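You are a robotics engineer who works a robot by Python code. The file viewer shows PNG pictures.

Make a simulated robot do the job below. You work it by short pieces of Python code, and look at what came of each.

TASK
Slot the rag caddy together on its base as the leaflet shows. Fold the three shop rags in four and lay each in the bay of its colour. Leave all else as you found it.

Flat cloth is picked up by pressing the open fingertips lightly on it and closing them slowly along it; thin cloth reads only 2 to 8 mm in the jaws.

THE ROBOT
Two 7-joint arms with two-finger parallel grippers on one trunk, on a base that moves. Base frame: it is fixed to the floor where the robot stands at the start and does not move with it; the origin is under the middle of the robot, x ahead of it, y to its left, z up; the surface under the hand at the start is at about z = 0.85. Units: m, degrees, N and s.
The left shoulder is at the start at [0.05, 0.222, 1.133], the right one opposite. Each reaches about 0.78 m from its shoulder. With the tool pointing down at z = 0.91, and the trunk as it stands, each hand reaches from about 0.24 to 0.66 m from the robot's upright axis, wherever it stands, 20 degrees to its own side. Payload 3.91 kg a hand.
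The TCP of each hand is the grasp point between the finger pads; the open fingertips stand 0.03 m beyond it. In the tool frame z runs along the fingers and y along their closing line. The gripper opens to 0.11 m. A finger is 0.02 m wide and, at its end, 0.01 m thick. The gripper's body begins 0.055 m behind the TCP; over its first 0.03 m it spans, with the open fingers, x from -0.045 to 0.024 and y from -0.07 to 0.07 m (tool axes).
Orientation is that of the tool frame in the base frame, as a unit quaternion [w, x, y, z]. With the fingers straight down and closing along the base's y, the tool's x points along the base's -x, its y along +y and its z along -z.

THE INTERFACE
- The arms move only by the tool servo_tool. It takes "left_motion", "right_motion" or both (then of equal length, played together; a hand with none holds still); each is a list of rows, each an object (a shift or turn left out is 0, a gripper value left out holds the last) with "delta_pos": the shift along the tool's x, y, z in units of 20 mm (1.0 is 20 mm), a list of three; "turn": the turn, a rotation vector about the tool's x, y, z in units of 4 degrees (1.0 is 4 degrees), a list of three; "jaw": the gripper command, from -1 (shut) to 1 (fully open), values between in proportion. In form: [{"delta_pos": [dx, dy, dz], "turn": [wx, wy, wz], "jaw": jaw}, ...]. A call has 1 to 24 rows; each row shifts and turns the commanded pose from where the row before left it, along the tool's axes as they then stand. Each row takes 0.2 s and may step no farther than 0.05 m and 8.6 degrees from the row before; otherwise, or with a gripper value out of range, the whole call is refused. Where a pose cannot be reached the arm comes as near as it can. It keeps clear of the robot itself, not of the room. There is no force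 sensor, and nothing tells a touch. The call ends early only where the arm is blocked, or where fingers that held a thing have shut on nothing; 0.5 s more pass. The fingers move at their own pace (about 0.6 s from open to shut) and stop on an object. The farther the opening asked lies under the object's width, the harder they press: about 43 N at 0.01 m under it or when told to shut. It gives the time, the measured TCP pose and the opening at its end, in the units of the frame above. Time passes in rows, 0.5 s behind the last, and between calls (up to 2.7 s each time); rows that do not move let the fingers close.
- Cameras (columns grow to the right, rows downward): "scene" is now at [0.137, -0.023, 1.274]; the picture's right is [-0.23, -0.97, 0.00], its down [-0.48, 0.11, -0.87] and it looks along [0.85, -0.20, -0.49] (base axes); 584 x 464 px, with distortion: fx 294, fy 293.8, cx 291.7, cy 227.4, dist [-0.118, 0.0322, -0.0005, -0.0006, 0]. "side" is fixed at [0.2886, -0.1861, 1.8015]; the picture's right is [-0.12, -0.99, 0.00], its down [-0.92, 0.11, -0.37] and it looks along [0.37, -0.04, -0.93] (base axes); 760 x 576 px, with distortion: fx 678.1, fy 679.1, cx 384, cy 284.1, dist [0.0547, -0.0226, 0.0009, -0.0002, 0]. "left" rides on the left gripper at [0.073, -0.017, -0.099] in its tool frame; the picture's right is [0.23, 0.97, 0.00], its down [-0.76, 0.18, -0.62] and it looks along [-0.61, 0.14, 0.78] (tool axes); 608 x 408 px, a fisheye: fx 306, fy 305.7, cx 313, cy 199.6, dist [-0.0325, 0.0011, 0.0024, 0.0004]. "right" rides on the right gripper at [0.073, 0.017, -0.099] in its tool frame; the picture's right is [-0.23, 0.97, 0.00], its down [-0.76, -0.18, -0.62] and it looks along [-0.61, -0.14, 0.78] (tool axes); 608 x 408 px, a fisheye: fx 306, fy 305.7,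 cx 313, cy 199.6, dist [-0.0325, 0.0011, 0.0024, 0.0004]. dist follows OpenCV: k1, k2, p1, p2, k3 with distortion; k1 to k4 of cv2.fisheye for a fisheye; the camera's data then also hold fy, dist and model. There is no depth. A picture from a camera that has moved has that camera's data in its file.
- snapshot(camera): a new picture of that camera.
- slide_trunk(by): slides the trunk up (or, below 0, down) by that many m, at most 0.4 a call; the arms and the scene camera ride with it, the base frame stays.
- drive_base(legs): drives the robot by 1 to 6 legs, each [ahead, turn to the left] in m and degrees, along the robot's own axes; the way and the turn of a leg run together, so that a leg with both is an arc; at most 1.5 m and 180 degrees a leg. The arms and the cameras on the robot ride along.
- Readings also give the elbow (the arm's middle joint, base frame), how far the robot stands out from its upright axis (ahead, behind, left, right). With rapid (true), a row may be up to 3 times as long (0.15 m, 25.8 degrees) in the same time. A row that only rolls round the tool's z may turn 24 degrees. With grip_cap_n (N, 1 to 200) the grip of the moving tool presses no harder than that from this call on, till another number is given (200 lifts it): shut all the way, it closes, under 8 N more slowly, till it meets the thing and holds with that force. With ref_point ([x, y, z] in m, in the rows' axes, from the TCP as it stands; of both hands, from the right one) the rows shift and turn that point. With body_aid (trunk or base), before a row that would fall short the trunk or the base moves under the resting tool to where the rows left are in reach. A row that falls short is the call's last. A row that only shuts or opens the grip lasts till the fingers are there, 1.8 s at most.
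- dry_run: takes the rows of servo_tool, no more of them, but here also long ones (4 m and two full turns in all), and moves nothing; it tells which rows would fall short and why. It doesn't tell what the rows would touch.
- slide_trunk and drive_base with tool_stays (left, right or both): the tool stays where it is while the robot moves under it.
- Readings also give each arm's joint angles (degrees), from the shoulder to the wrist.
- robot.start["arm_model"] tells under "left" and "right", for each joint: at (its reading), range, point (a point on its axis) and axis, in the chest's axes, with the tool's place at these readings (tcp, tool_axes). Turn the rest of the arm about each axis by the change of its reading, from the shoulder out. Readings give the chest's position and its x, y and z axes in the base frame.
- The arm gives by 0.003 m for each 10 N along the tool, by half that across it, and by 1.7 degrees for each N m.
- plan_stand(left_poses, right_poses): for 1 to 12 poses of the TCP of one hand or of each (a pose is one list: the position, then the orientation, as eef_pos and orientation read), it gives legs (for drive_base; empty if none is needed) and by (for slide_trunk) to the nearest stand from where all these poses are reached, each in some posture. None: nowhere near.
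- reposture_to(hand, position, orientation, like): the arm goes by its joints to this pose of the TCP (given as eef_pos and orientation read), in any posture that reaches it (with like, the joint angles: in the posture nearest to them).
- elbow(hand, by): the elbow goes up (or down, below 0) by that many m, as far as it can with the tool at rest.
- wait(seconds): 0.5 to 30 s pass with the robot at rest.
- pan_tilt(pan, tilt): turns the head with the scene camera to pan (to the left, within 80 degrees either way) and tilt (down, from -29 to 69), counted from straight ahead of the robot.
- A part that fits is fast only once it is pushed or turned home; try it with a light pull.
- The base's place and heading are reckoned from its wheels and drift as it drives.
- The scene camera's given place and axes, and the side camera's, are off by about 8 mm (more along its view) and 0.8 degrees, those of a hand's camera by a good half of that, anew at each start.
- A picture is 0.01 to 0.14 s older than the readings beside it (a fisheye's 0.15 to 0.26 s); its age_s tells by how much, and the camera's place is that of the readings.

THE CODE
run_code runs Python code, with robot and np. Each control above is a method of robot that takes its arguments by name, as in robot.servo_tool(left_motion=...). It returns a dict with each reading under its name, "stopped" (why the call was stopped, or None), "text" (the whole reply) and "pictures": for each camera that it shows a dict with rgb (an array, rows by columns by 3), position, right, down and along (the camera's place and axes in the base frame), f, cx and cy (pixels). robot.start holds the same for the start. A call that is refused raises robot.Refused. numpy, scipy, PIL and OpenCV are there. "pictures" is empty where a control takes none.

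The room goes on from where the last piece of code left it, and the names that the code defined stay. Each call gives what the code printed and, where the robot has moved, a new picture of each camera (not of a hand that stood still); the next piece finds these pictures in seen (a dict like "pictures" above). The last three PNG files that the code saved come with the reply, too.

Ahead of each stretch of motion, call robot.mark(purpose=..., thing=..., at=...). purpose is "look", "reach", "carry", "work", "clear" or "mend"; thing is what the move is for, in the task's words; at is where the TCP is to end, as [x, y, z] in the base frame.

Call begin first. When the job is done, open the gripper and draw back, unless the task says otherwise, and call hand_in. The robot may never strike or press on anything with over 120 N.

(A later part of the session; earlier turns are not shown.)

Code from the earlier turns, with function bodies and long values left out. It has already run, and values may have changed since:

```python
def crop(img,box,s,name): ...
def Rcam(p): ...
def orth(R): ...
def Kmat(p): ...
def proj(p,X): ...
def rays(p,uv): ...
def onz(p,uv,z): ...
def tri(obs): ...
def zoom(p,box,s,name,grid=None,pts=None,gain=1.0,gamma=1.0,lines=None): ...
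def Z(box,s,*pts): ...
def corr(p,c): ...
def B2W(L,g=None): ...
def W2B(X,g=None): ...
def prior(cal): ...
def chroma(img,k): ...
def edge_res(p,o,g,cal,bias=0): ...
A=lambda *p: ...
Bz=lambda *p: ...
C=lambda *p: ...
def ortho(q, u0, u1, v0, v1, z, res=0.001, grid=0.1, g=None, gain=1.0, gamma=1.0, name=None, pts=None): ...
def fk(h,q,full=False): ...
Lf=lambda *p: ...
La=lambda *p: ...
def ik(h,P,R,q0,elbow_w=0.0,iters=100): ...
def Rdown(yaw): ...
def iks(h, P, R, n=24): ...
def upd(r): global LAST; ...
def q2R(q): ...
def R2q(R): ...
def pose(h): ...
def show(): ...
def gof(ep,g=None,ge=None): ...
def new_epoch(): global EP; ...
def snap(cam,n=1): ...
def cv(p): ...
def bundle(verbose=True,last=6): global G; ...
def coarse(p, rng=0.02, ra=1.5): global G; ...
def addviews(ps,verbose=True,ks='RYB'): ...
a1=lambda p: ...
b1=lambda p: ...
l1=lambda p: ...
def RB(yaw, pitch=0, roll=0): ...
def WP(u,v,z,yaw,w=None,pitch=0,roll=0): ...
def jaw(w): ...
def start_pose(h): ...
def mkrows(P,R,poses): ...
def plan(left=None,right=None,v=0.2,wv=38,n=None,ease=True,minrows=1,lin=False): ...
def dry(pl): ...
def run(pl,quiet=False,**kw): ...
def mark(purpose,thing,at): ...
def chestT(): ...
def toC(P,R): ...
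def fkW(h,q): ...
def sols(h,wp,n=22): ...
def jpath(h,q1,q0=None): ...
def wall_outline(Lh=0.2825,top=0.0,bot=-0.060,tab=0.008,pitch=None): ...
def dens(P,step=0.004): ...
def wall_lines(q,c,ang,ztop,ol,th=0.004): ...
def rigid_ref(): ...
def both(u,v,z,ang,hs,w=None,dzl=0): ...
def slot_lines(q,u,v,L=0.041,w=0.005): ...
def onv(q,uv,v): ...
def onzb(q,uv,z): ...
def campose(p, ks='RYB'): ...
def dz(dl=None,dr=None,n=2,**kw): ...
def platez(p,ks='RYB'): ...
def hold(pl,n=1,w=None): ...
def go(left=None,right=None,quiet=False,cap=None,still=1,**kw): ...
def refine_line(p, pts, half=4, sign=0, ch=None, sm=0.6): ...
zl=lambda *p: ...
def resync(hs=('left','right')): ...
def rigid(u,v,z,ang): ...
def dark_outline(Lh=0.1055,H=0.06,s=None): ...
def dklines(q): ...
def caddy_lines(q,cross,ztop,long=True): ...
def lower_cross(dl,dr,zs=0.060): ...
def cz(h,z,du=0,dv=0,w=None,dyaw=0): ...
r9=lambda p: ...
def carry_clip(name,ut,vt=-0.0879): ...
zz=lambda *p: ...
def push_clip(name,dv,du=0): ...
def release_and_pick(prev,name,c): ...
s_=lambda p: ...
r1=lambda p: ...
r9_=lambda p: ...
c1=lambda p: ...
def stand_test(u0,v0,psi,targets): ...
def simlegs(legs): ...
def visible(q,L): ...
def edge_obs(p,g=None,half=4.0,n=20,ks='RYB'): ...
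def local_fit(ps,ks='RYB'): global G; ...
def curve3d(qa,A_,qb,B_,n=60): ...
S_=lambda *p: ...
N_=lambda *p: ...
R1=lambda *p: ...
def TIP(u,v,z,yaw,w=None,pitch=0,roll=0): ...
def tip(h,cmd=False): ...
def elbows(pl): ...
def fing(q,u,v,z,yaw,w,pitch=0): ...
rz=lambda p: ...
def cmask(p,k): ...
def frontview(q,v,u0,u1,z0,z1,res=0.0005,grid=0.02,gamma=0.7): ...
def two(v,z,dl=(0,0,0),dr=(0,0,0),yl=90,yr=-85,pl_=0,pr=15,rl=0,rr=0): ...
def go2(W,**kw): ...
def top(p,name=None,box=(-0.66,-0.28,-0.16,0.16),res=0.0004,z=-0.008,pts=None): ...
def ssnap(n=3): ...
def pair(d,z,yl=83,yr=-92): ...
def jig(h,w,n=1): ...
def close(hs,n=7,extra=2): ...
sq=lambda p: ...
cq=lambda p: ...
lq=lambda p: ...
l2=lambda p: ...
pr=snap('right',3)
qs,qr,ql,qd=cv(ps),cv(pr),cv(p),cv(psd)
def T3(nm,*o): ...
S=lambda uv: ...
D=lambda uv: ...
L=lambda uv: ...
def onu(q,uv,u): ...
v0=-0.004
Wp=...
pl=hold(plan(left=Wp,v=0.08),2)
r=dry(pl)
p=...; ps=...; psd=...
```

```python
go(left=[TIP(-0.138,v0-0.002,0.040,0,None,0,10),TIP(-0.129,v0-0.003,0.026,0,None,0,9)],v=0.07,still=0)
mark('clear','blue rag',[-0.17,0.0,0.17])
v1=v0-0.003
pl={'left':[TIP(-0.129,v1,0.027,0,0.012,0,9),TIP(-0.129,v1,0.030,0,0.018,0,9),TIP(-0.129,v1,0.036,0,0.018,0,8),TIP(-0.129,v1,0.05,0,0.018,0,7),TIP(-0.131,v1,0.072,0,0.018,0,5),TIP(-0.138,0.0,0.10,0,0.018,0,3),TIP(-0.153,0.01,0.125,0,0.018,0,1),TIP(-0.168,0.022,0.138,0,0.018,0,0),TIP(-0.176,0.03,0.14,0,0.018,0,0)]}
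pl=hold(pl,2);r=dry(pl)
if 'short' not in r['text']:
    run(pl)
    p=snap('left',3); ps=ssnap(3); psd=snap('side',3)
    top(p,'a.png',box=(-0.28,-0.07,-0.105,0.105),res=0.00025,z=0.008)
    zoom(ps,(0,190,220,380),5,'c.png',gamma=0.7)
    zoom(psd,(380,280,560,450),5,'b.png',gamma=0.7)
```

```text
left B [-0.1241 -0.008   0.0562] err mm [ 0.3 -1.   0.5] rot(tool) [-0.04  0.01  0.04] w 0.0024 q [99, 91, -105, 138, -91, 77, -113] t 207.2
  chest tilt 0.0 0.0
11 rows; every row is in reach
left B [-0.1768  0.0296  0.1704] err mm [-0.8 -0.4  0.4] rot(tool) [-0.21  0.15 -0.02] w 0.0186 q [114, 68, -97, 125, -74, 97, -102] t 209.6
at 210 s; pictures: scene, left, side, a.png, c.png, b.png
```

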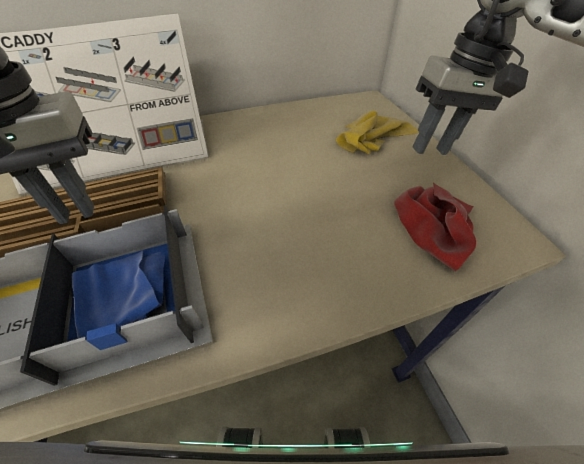

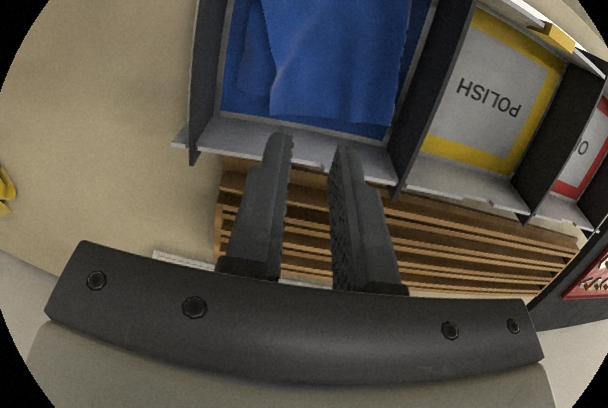

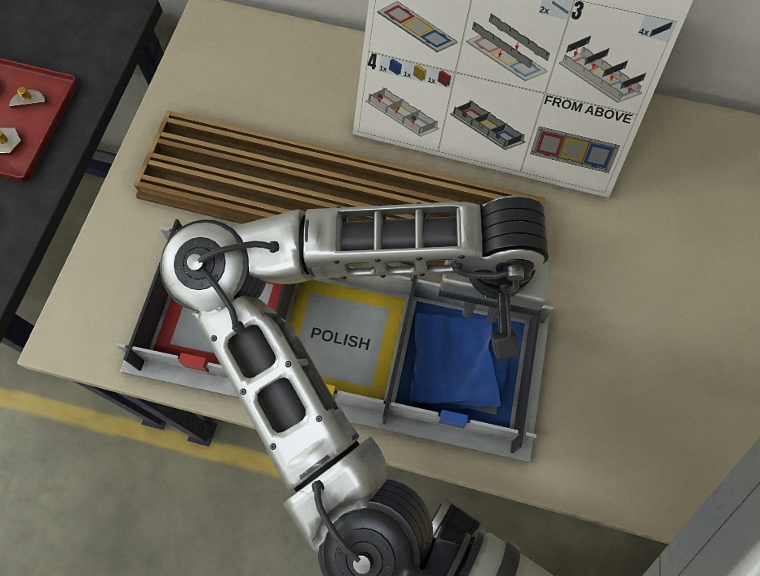

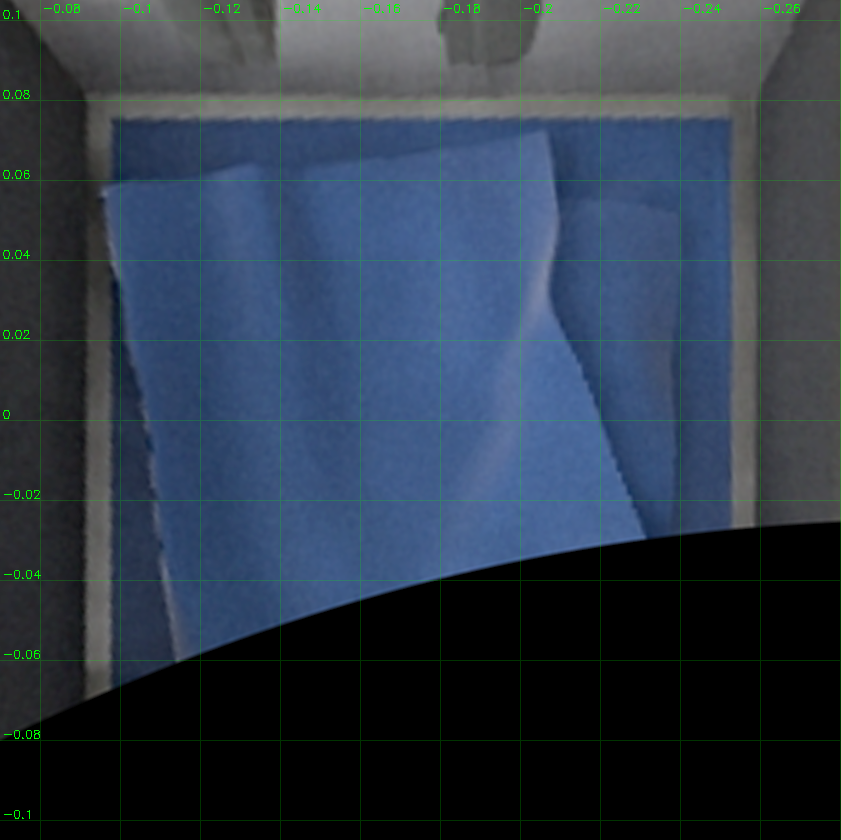

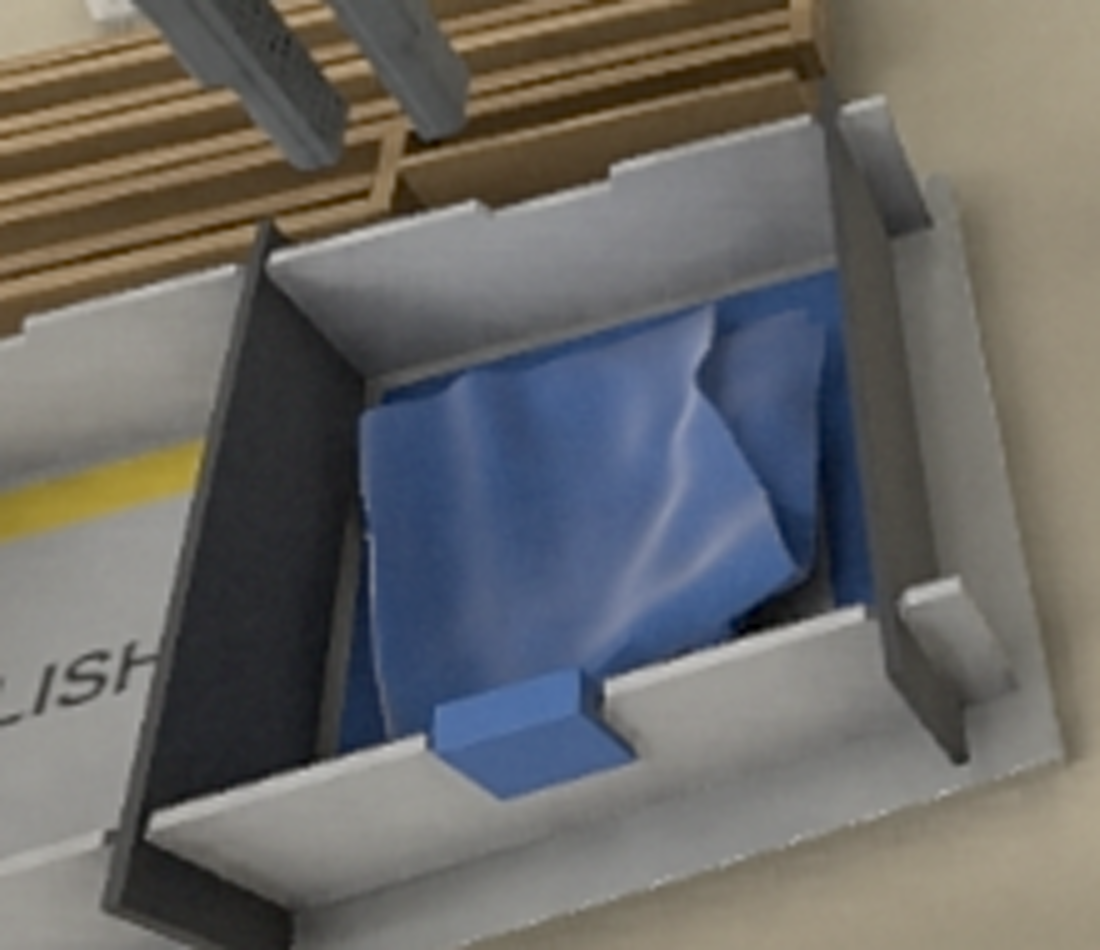

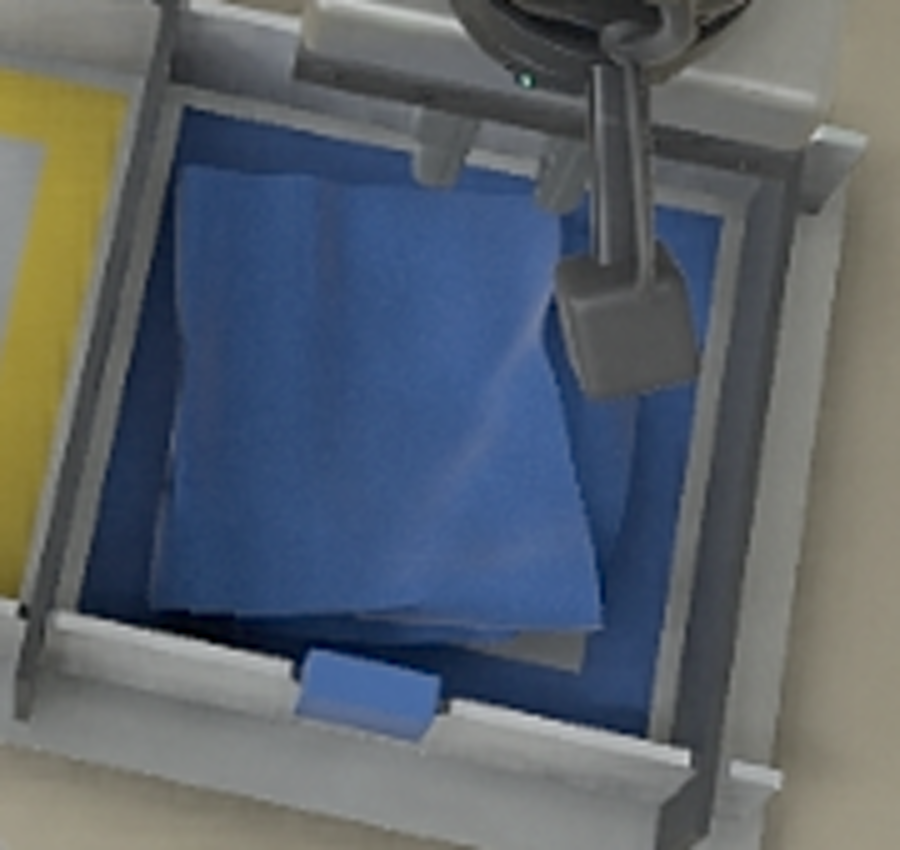

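```python
p=snap('left',5); ps=ssnap(5); psd=snap('side',5)
zoom(p,(210,0,420,150),6,'a.png',gamma=0.75,gain=1.5)
zoom(ps,(100,235,185,325),11,'c.png',gamma=0.75,gain=1.4)
zoom(psd,(460,300,530,420),9,'b.png',gamma=0.8,gain=1.3)
```

```text
at 210 s; pictures: a.png, c.png, b.png
```

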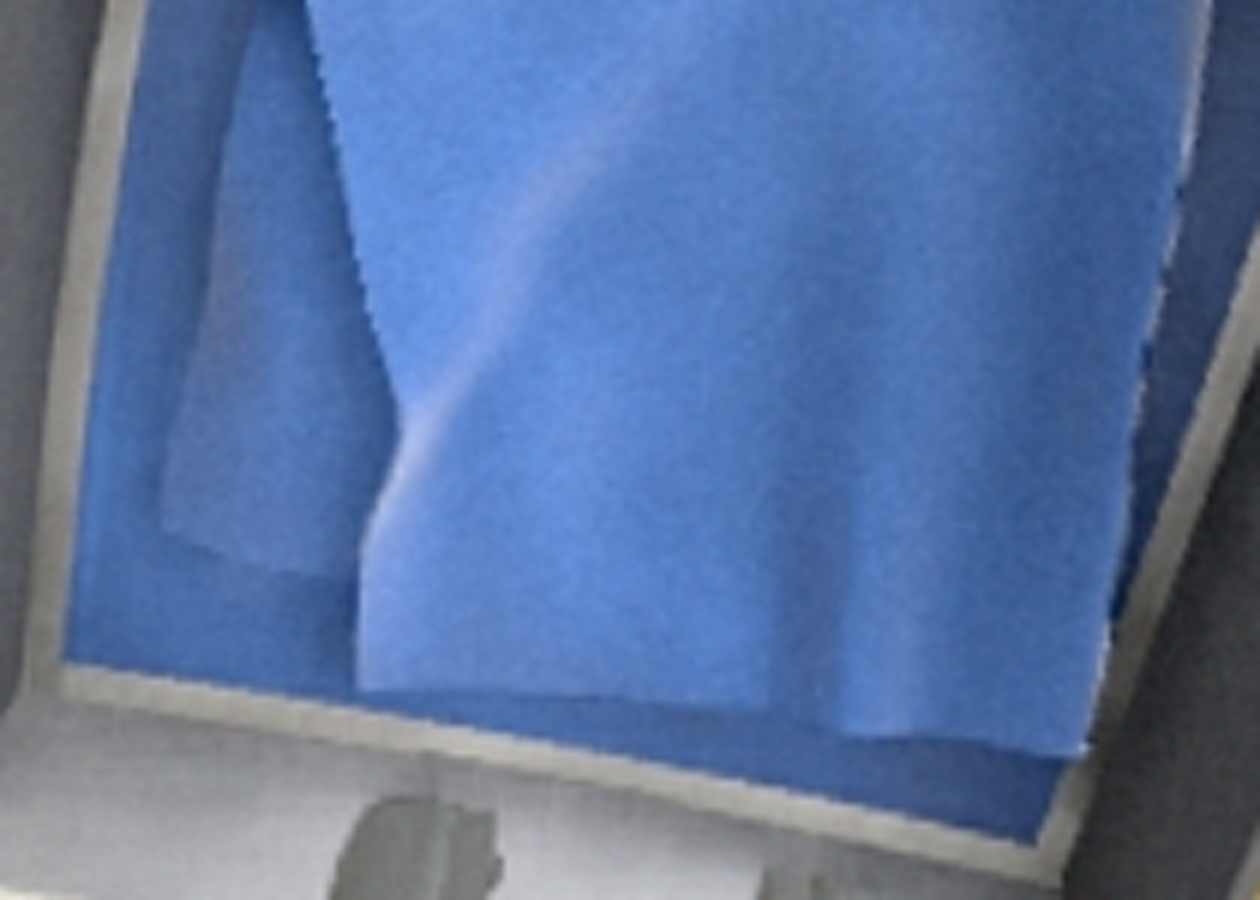

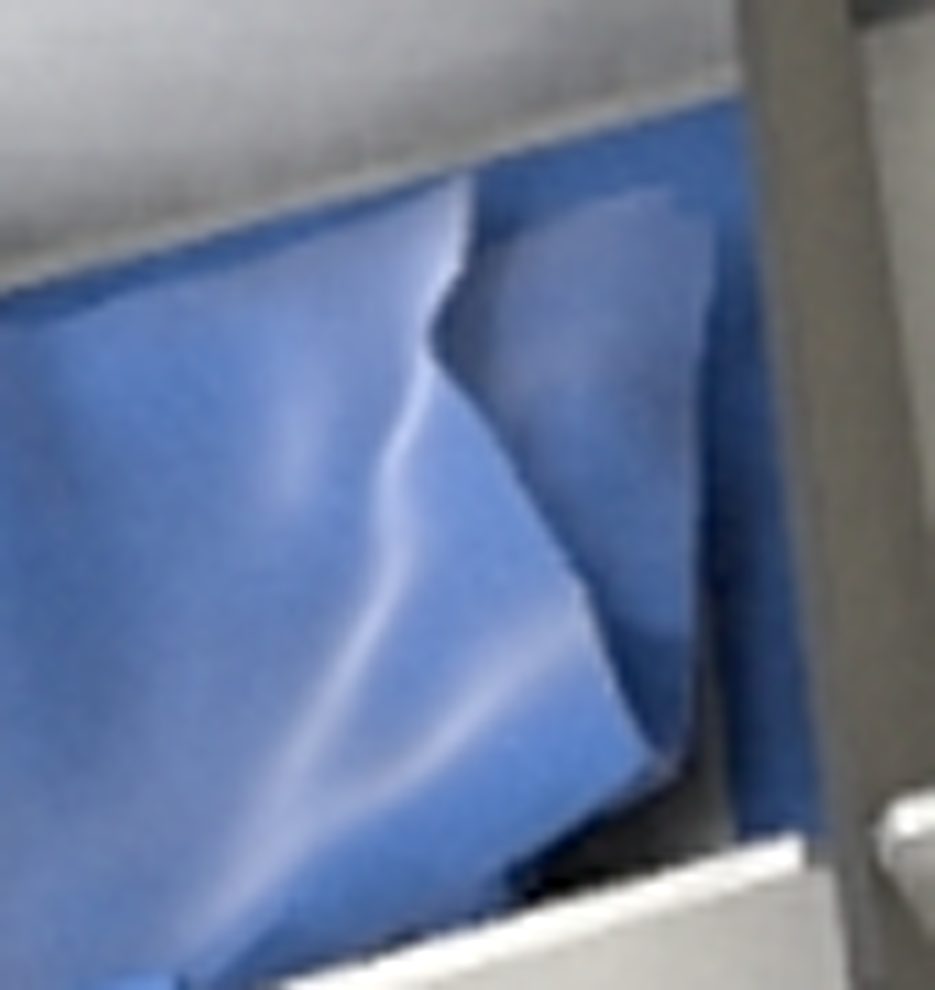

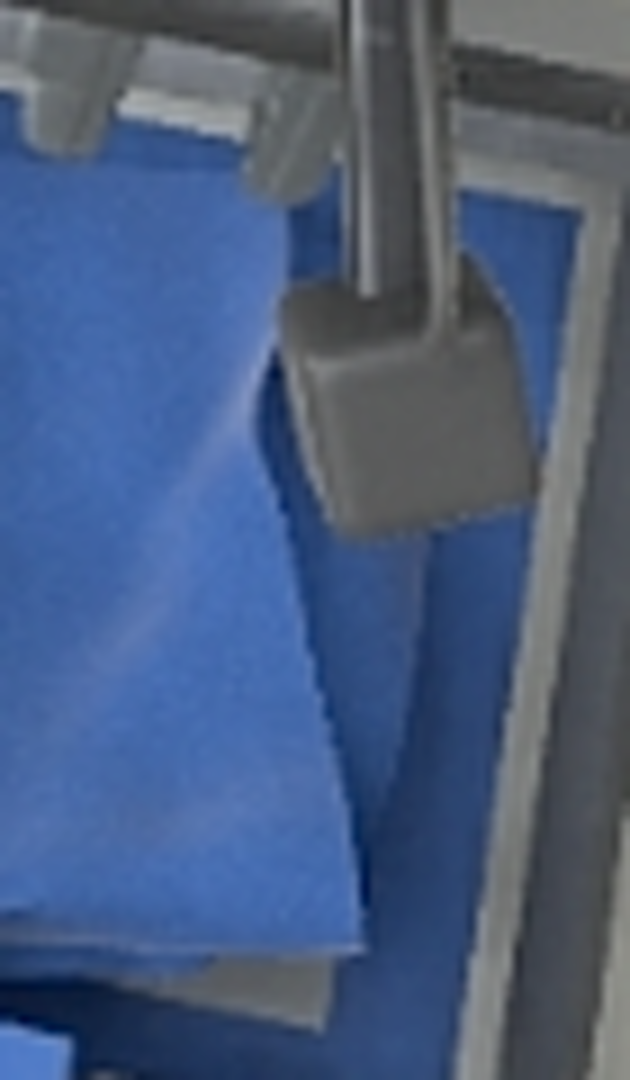

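```python
qs,ql,qd=cv(ps),cv(p),cv(psd)
S=lambda uv:(qs,(100,235),11,uv); D=lambda uv:(qd,(460,300),9,uv); L=lambda uv:(ql,(210,0),6,uv)
T3('floor ref (blue frame far-right corner) L+D',L((65,662)),D((582,208)))
T3('upper far corner',S((472,176)),L((360,688)))
T3('hump',S((432,352)),L((401,425)),D((256,425)))
T3('hump LS',S((432,352)),L((401,425)))
T3('upper near corner',S((665,770)),D((365,948)))
T3('lower far corner',S((708,215)),L((163,525)))
A=Z((210,0),6,(360,688),(359,600),(366,530),(385,475),(401,425),(380,340),(355,240),(332,120),(308,5))
B=Z((100,235),11,(472,176),(470,230),(462,272),(440,310),(432,352),(480,415),(530,495),(582,580),(610,670),(640,735),(665,770))
print(curve3d(ql,A,qs,B).round(4))
A=Z((210,0),6,(163,525),(175,420),(205,290),(220,170),(250,20))
B=Z((100,235),11,(712,215),(712,290),(700,360),(698,500),(697,640),(690,750))
print(curve3d(ql,A,qs,B).round(4))
A=Z((210,0),6,(190,540),(240,558),(290,572),(345,578))
B=Z((100,235),11,(672,190),(620,197),(560,215),(500,238),(470,250))
print(curve3d(ql,A,qs,B).round(4))
# floor check for the scene camera
print(onzb(qs,Z((100,235),11,(0,297),(400,190),(730,95)),0.0).round(4), onzb(ql,Z((210,0),6,(65,662),(600,760),(1035,845)),0.0).round(4))
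```

```text
floor ref (blue frame far-right corner) L+D [-0.2577  0.0861 -0.0153] [[-0.1, -0.1], [-0.1, -0.1]]
upper far corner [-0.2066  0.0747  0.0026] [[-0.1, 0.1], [-0.2, 0.1]]
hump [-0.2072  0.026   0.0227] [[-0.2, 0.1], [-1.2, -0.0], [-0.5, -0.1]]
hump LS [-0.2068  0.0265  0.022 ] [[-0.3, 0.3], [-0.6, 0.3]]
upper near corner [-0.2357 -0.0521  0.0276] [[0.1, -0.2], [-0.2, 0.2]]
lower far corner [-0.2408  0.0534  0.0033] [[-0.3, 0.5], [-0.8, 0.6]]
[[-2.065e-01  7.480e-02  2.000e-03 -0.000e+00]
 [-2.085e-01  5.740e-02  9.500e-03 -0.000e+00]
 [-2.088e-01  4.420e-02  1.560e-02 -1.000e-04]
 [-2.073e-01  3.430e-02  1.970e-02 -0.000e+00]
 [-2.068e-01  2.830e-02  1.400e-02 -0.000e+00]
 [-2.119e-01  1.680e-02  1.300e-02  0.000e+00]
 [-2.176e-01  2.600e-03  1.550e-02 -0.000e+00]
 [-2.236e-01 -1.370e-02  1.590e-02  0.000e+00]
 [-2.283e-01 -2.970e-02  2.500e-02 -1.000e-04]]
[[-0.2407  0.054  -0.0003  0.    ]
 [-0.2402  0.0356  0.004  -0.    ]
 [-0.2382  0.0146  0.0067 -0.    ]
 [-0.238  -0.004   0.0113  0.    ]
 [-0.2371 -0.0261  0.0143  0.    ]]
[[-0.2332  0.0491  0.0177 -0.    ]
 [-0.2262  0.052   0.0144 -0.    ]
 [-0.219   0.0541  0.0115  0.    ]
 [-0.211   0.054   0.0103  0.    ]]
[[-0.1344  0.0788  0.    ]
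 [-0.1949  0.0785 -0.    ]
 [-0.2455  0.0796 -0.    ]] [[-0.254   0.0792  0.    ]
 [-0.1675  0.0805  0.    ]
 [-0.0948  0.0788  0.    ]]
at 210 s; pictures: none, as the robot has not moved
```

```python
mark('mend','blue rag',[-0.199,0.067,0.03])
go(left=[TIP(-0.194,0.060,0.09,0,0.026),TIP(-0.199,0.0675,0.022,0,0.026)],v=[0.18,0.12],still=2)
p=snap('left',3); q=cv(p)
zoom(p,(200,0,440,220),5,'a.png',gamma=0.75,gain=1.4,lines=fing(q,-0.199,0.067,0.002,0,0.026))
top(p,'b.png',box=(-0.28,-0.07,-0.03,0.105),res=0.00025,z=0.006)
```

```text
left B [-0.199   0.0667  0.0523] err mm [ 0.  -0.8  0.3] rot(tool) [-0.21  0.15 -0.02] w 0.0255 q [99, 62, -106, 118, -90, 81, -104] t 211.4
  chest tilt 0.0 0.0001
at 211 s; pictures: scene, left, side, a.png, b.png
```

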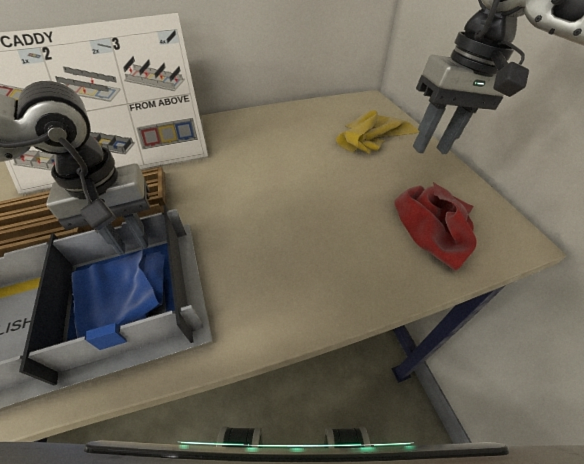

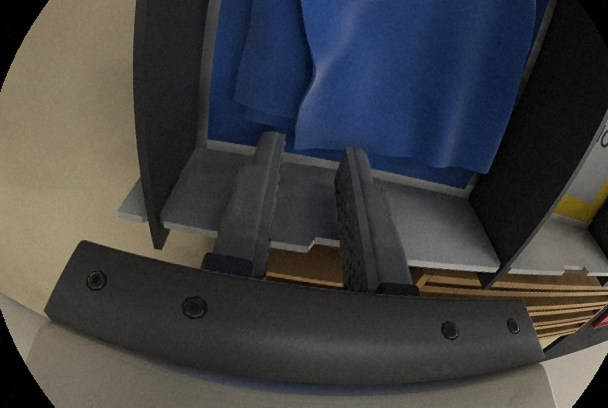

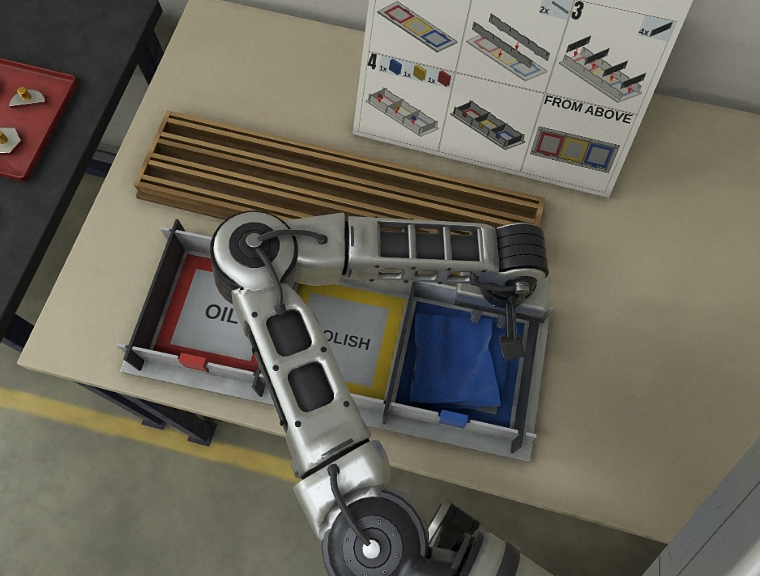

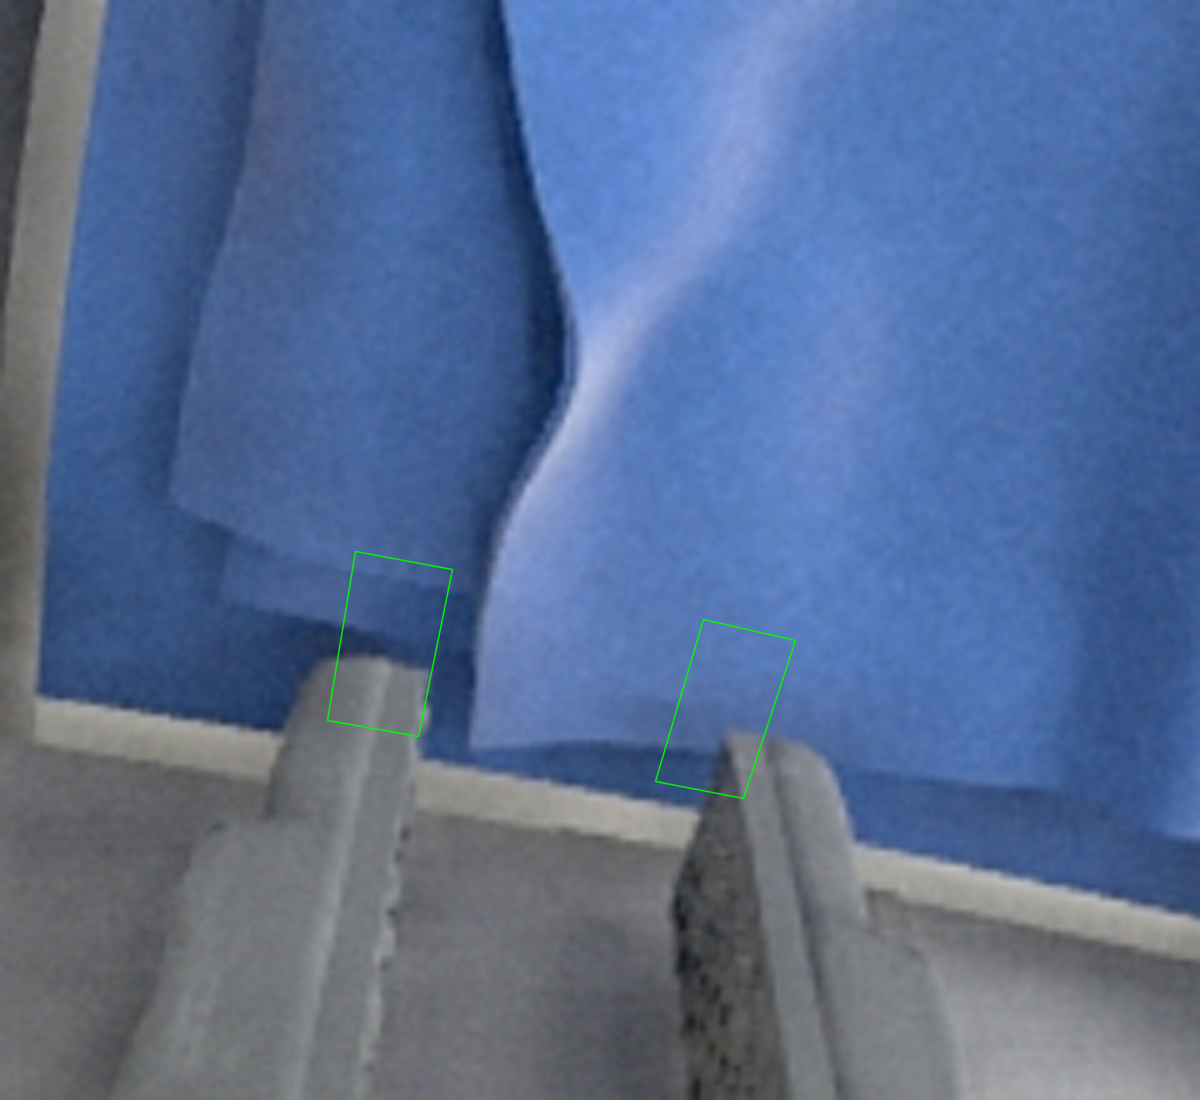

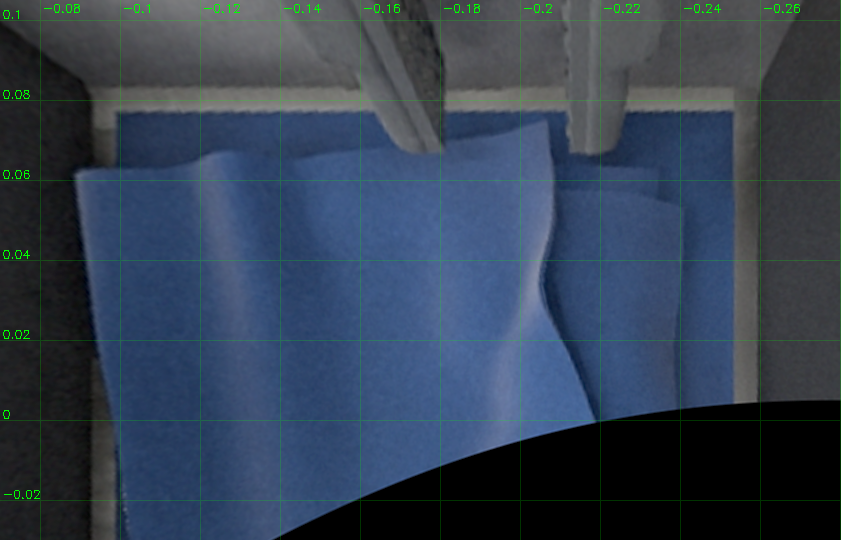

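```python
go(left=[TIP(-0.199,0.0695,0.0033,0,0.026,0,4)],v=0.05,still=1)
print(tip('left'))
close(['left'],n=3,extra=1)
p=snap('left',3); ps=ssnap(2)
zoom(p,(200,0,440,220),5,'a.png',gamma=0.75,gain=1.4)
zoom(ps,(70,215,190,335),8,'c.png',gamma=0.75,gain=1.4)
```

```text
left B [-0.1967  0.0685  0.0336] err mm [ 0.2 -1.   0.3] rot(tool) [-0.16  0.06  0.09] w 0.0255 q [96, 65, -106, 118, -92, 76, -106] t 212.2
  chest tilt 0.0 0.0001
[-0.19871367  0.06846606  0.00362188]
left B [-0.1967  0.0686  0.0339] err mm [ 0.2 -0.9  0.6] rot(tool) [-0.27  0.08  0.09] w 0.0018 q [96, 65, -106, 118, -92, 76, -106] t 223.4
[('left', [-0.1986, 0.0686, 0.0039])] took 11.2
at 223 s; pictures: scene, left, side, a.png, c.png
```

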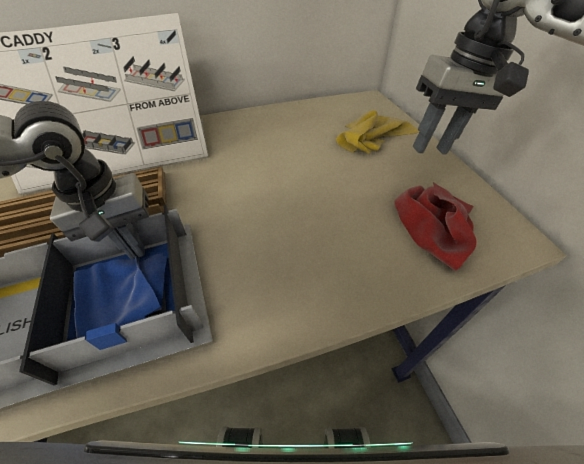

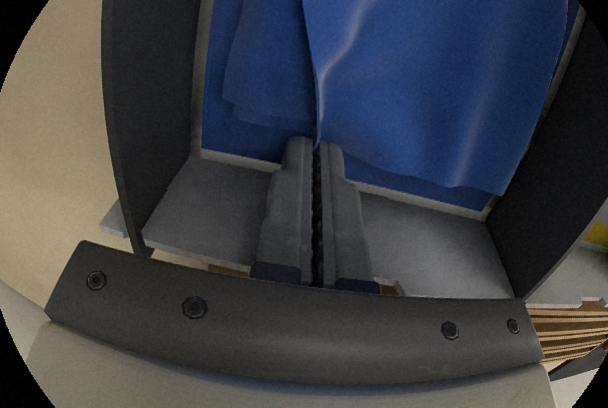

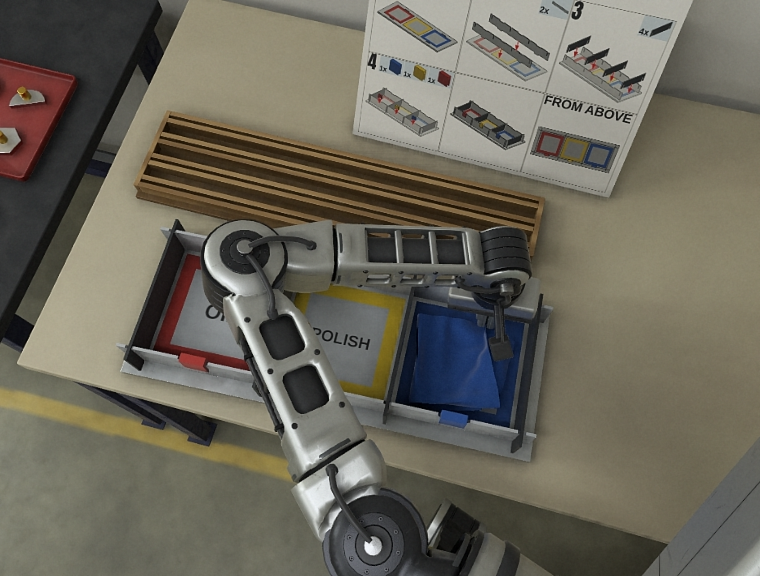

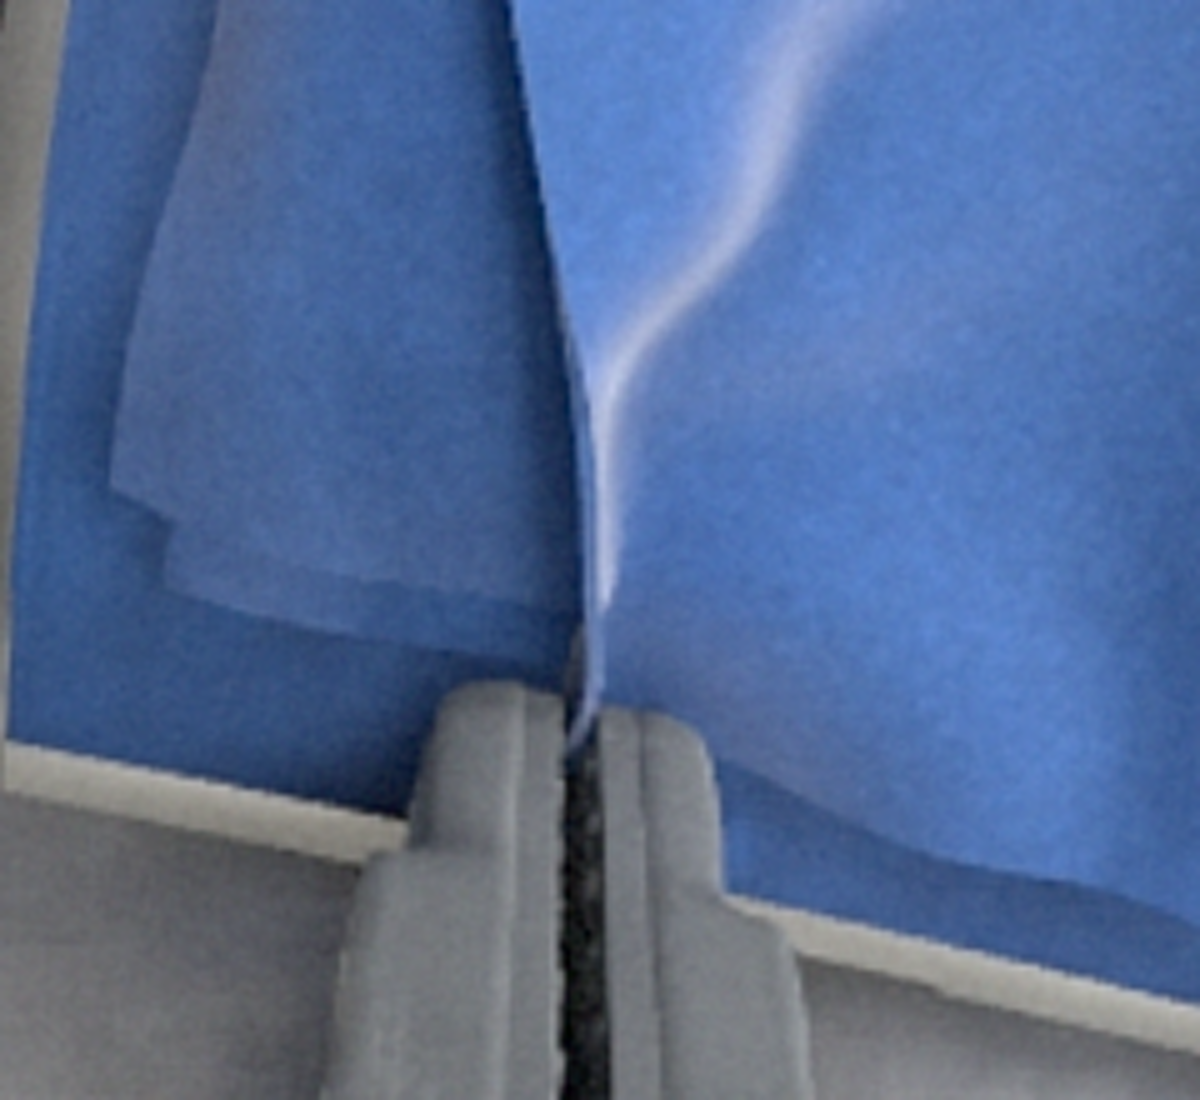

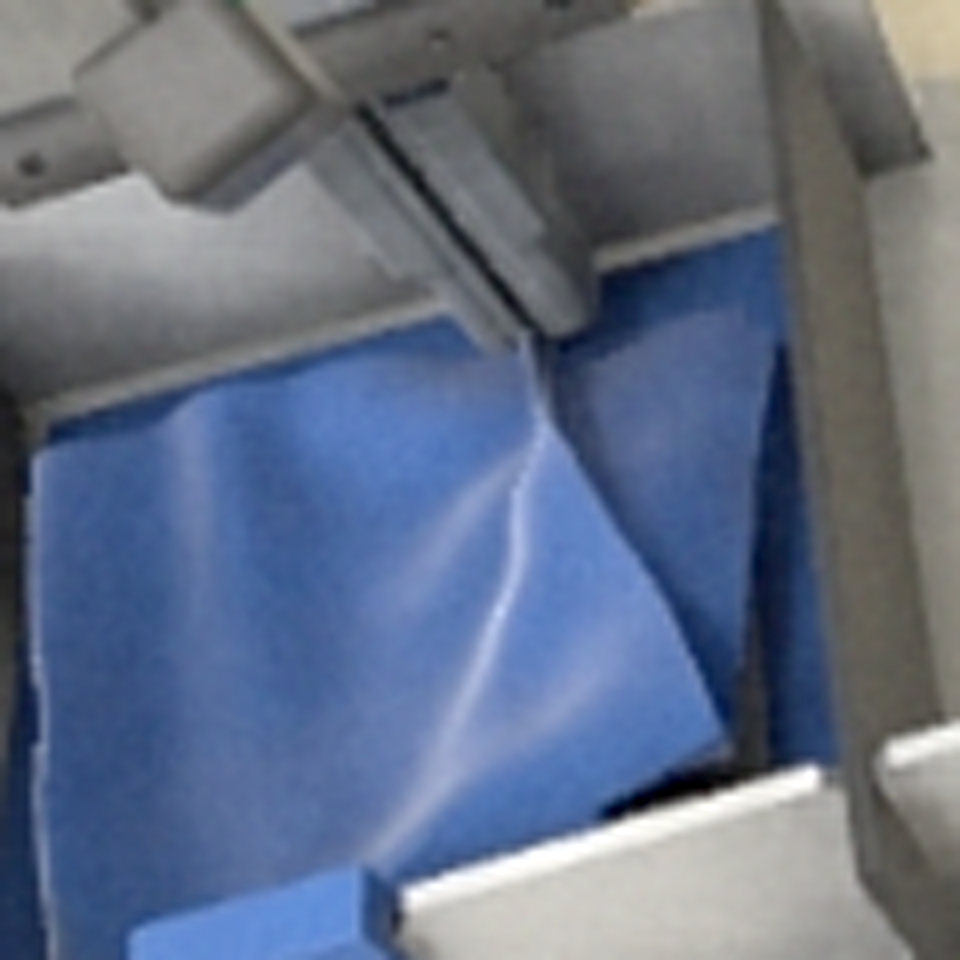

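```python
mark('mend','blue rag',[-0.23,0.058,0.055])
go(left=[TIP(-0.196,0.068,0.025,0,None,0,3),TIP(-0.198,0.066,0.048,-2,None,0,2),TIP(-0.215,0.062,0.042,-5,None,0,0),TIP(-0.229,0.058,0.026,-8,None,0,0)],v=0.07,still=2)
p=snap('left',3); ps=ssnap(2); psd=snap('side',2)
zoom(p,(200,0,560,220),4,'a.png',gamma=0.75,gain=1.4)
zoom(ps,(70,215,190,335),8,'c.png',gamma=0.75,gain=1.4)
top(psd,'b.png',box=(-0.28,-0.07,-0.105,0.105),res=0.0003,z=0.008)
```

```text
left B [-0.2291  0.0573  0.0564] err mm [-0.1 -0.7  0.4] rot(tool) [-0.39  0.33 -0.31] w 0.0018 q [98, 57, -104, 118, -90, 82, -106] t 225.3
  chest tilt 0.0001 -0.0001
at 225 s; pictures: scene, left, side, a.png, c.png, b.png
```

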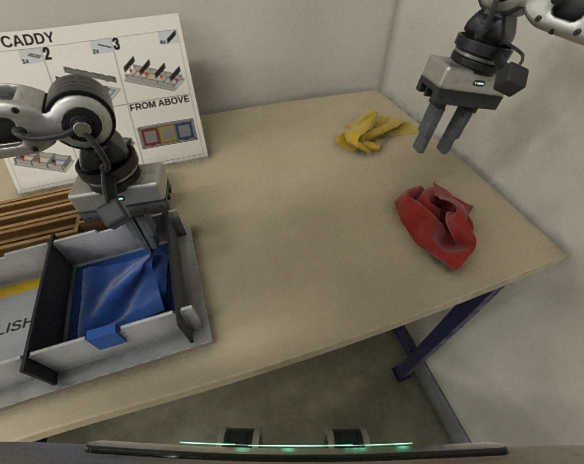

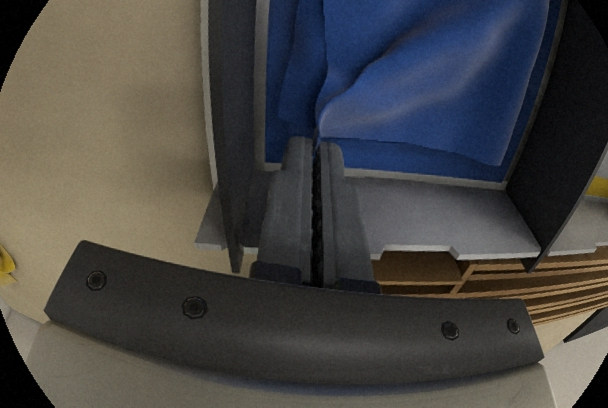

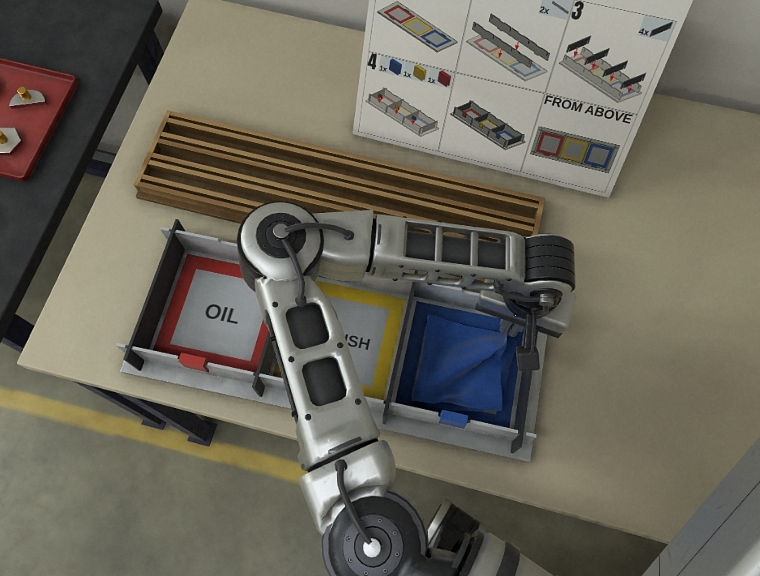

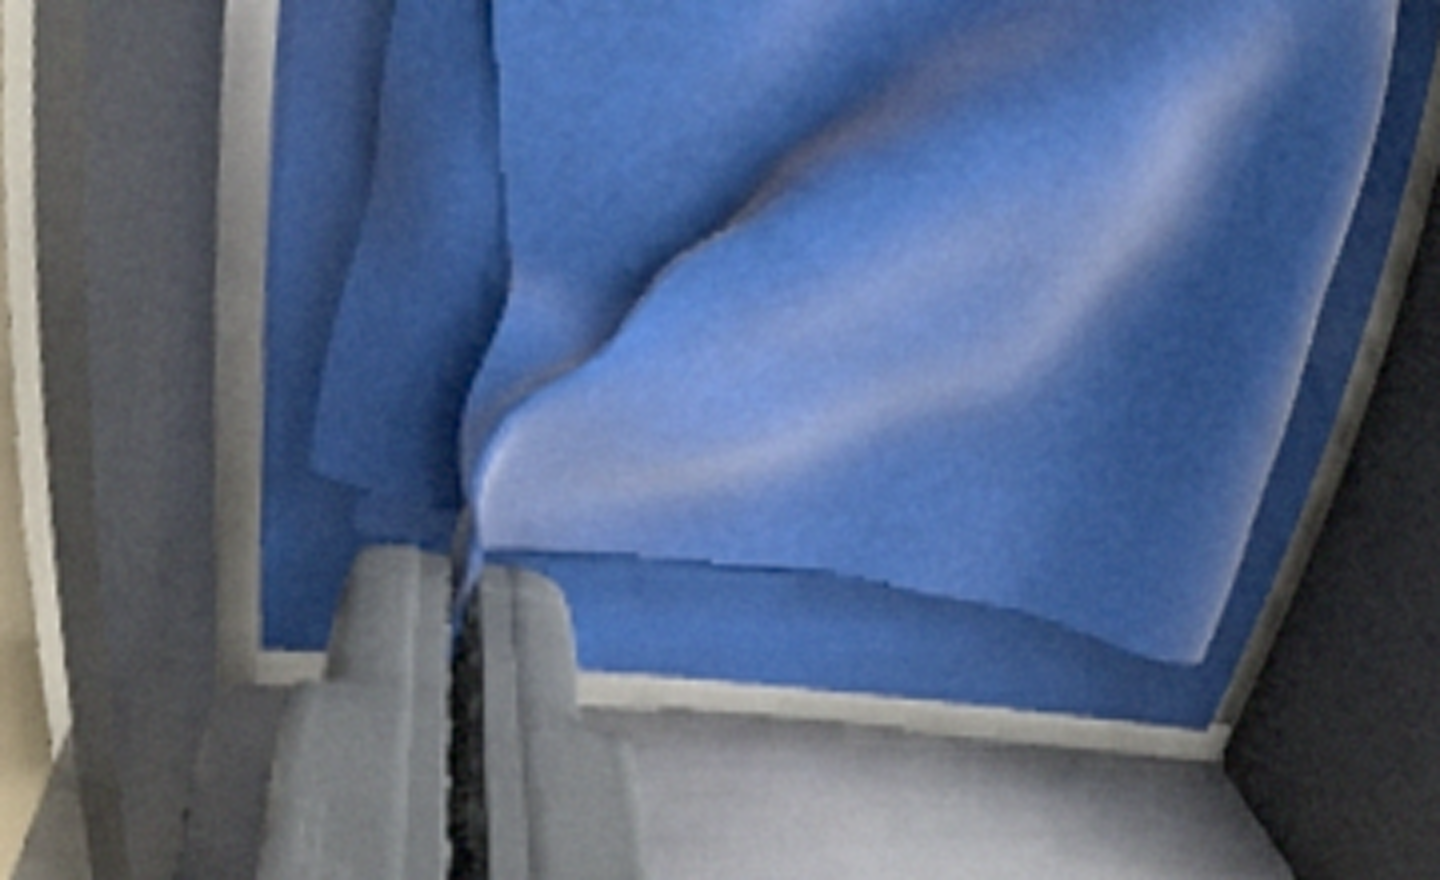

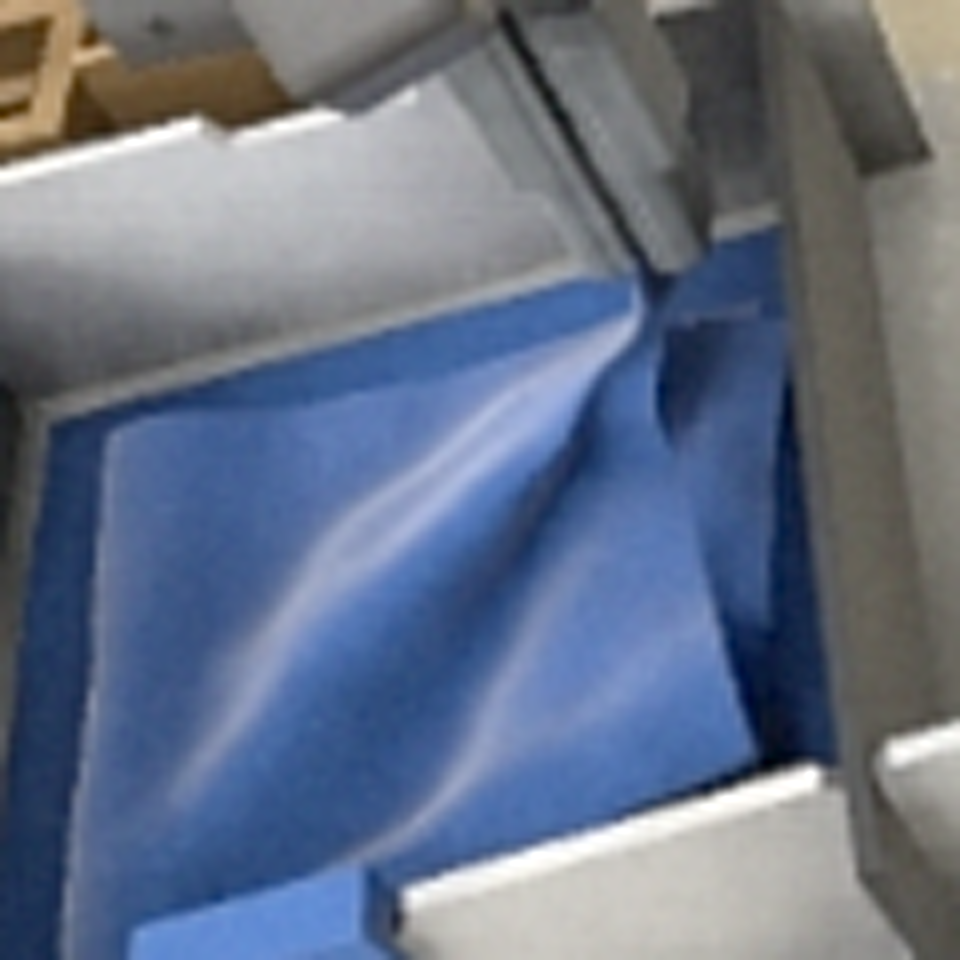

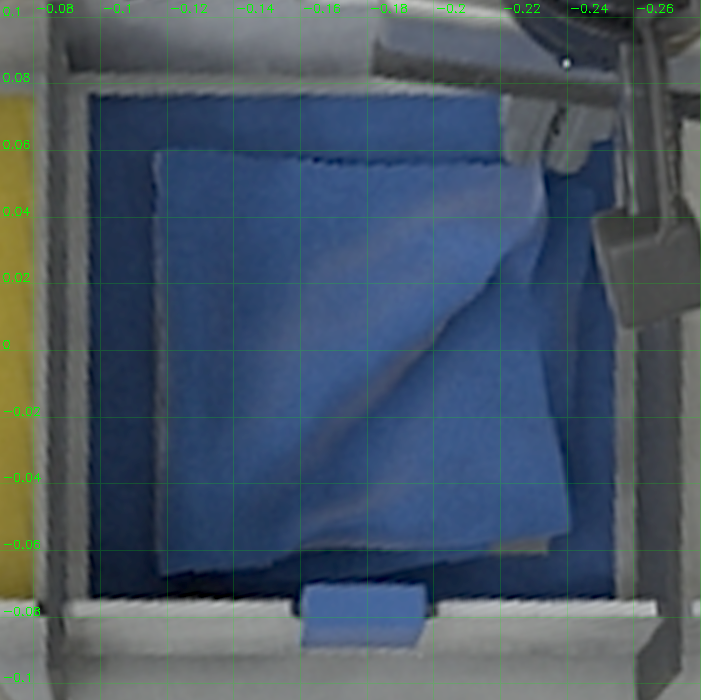

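```python
go(left=[TIP(-0.2325,0.065,0.018,-6,None,0,0)],v=0.05,still=0)
mark('clear','blue rag',[-0.23,0.02,0.17])
pl={'left':[TIP(-0.2325,0.065,0.020,-6,0.013),TIP(-0.2325,0.065,0.026,-6,0.013),TIP(-0.232,0.065,0.042,-6,0.013),TIP(-0.231,0.064,0.068,-5,0.013),TIP(-0.232,0.058,0.10,-3,0.013),TIP(-0.24,0.04,0.13,0,0.02),TIP(-0.25,0.02,0.15,3,0.02),TIP(-0.255,0.01,0.155,4,0.02)]}
run(hold(pl,2))
p=snap('left',3); ps=ssnap(3); psd=snap('side',3)
top(p,'a.png',box=(-0.28,-0.07,-0.105,0.105),res=0.00025,z=0.008)
zoom(ps,(60,215,190,345),8,'c.png',gamma=0.75,gain=1.4)
top(psd,'b.png',box=(-0.28,-0.07,-0.105,0.105),res=0.0003,z=0.008)
```

```text
left B [-0.2327  0.0641  0.0479] err mm [-0.2 -0.9 -0.1] rot(tool) [-0.29  0.3  -0.06] w 0.0018 q [97, 56, -104, 116, -90, 81, -105] t 226.2
  chest tilt 0.0 0.0
left B [-0.2552  0.0096  0.1855] err mm [-0.2 -0.4  0.5] rot(tool) [-0.33  0.16  0.15] w 0.0198 q [114, 52, -95, 122, -70, 94, -86] t 228.2
at 228 s; pictures: scene, left, side, a.png, c.png, b.png
```

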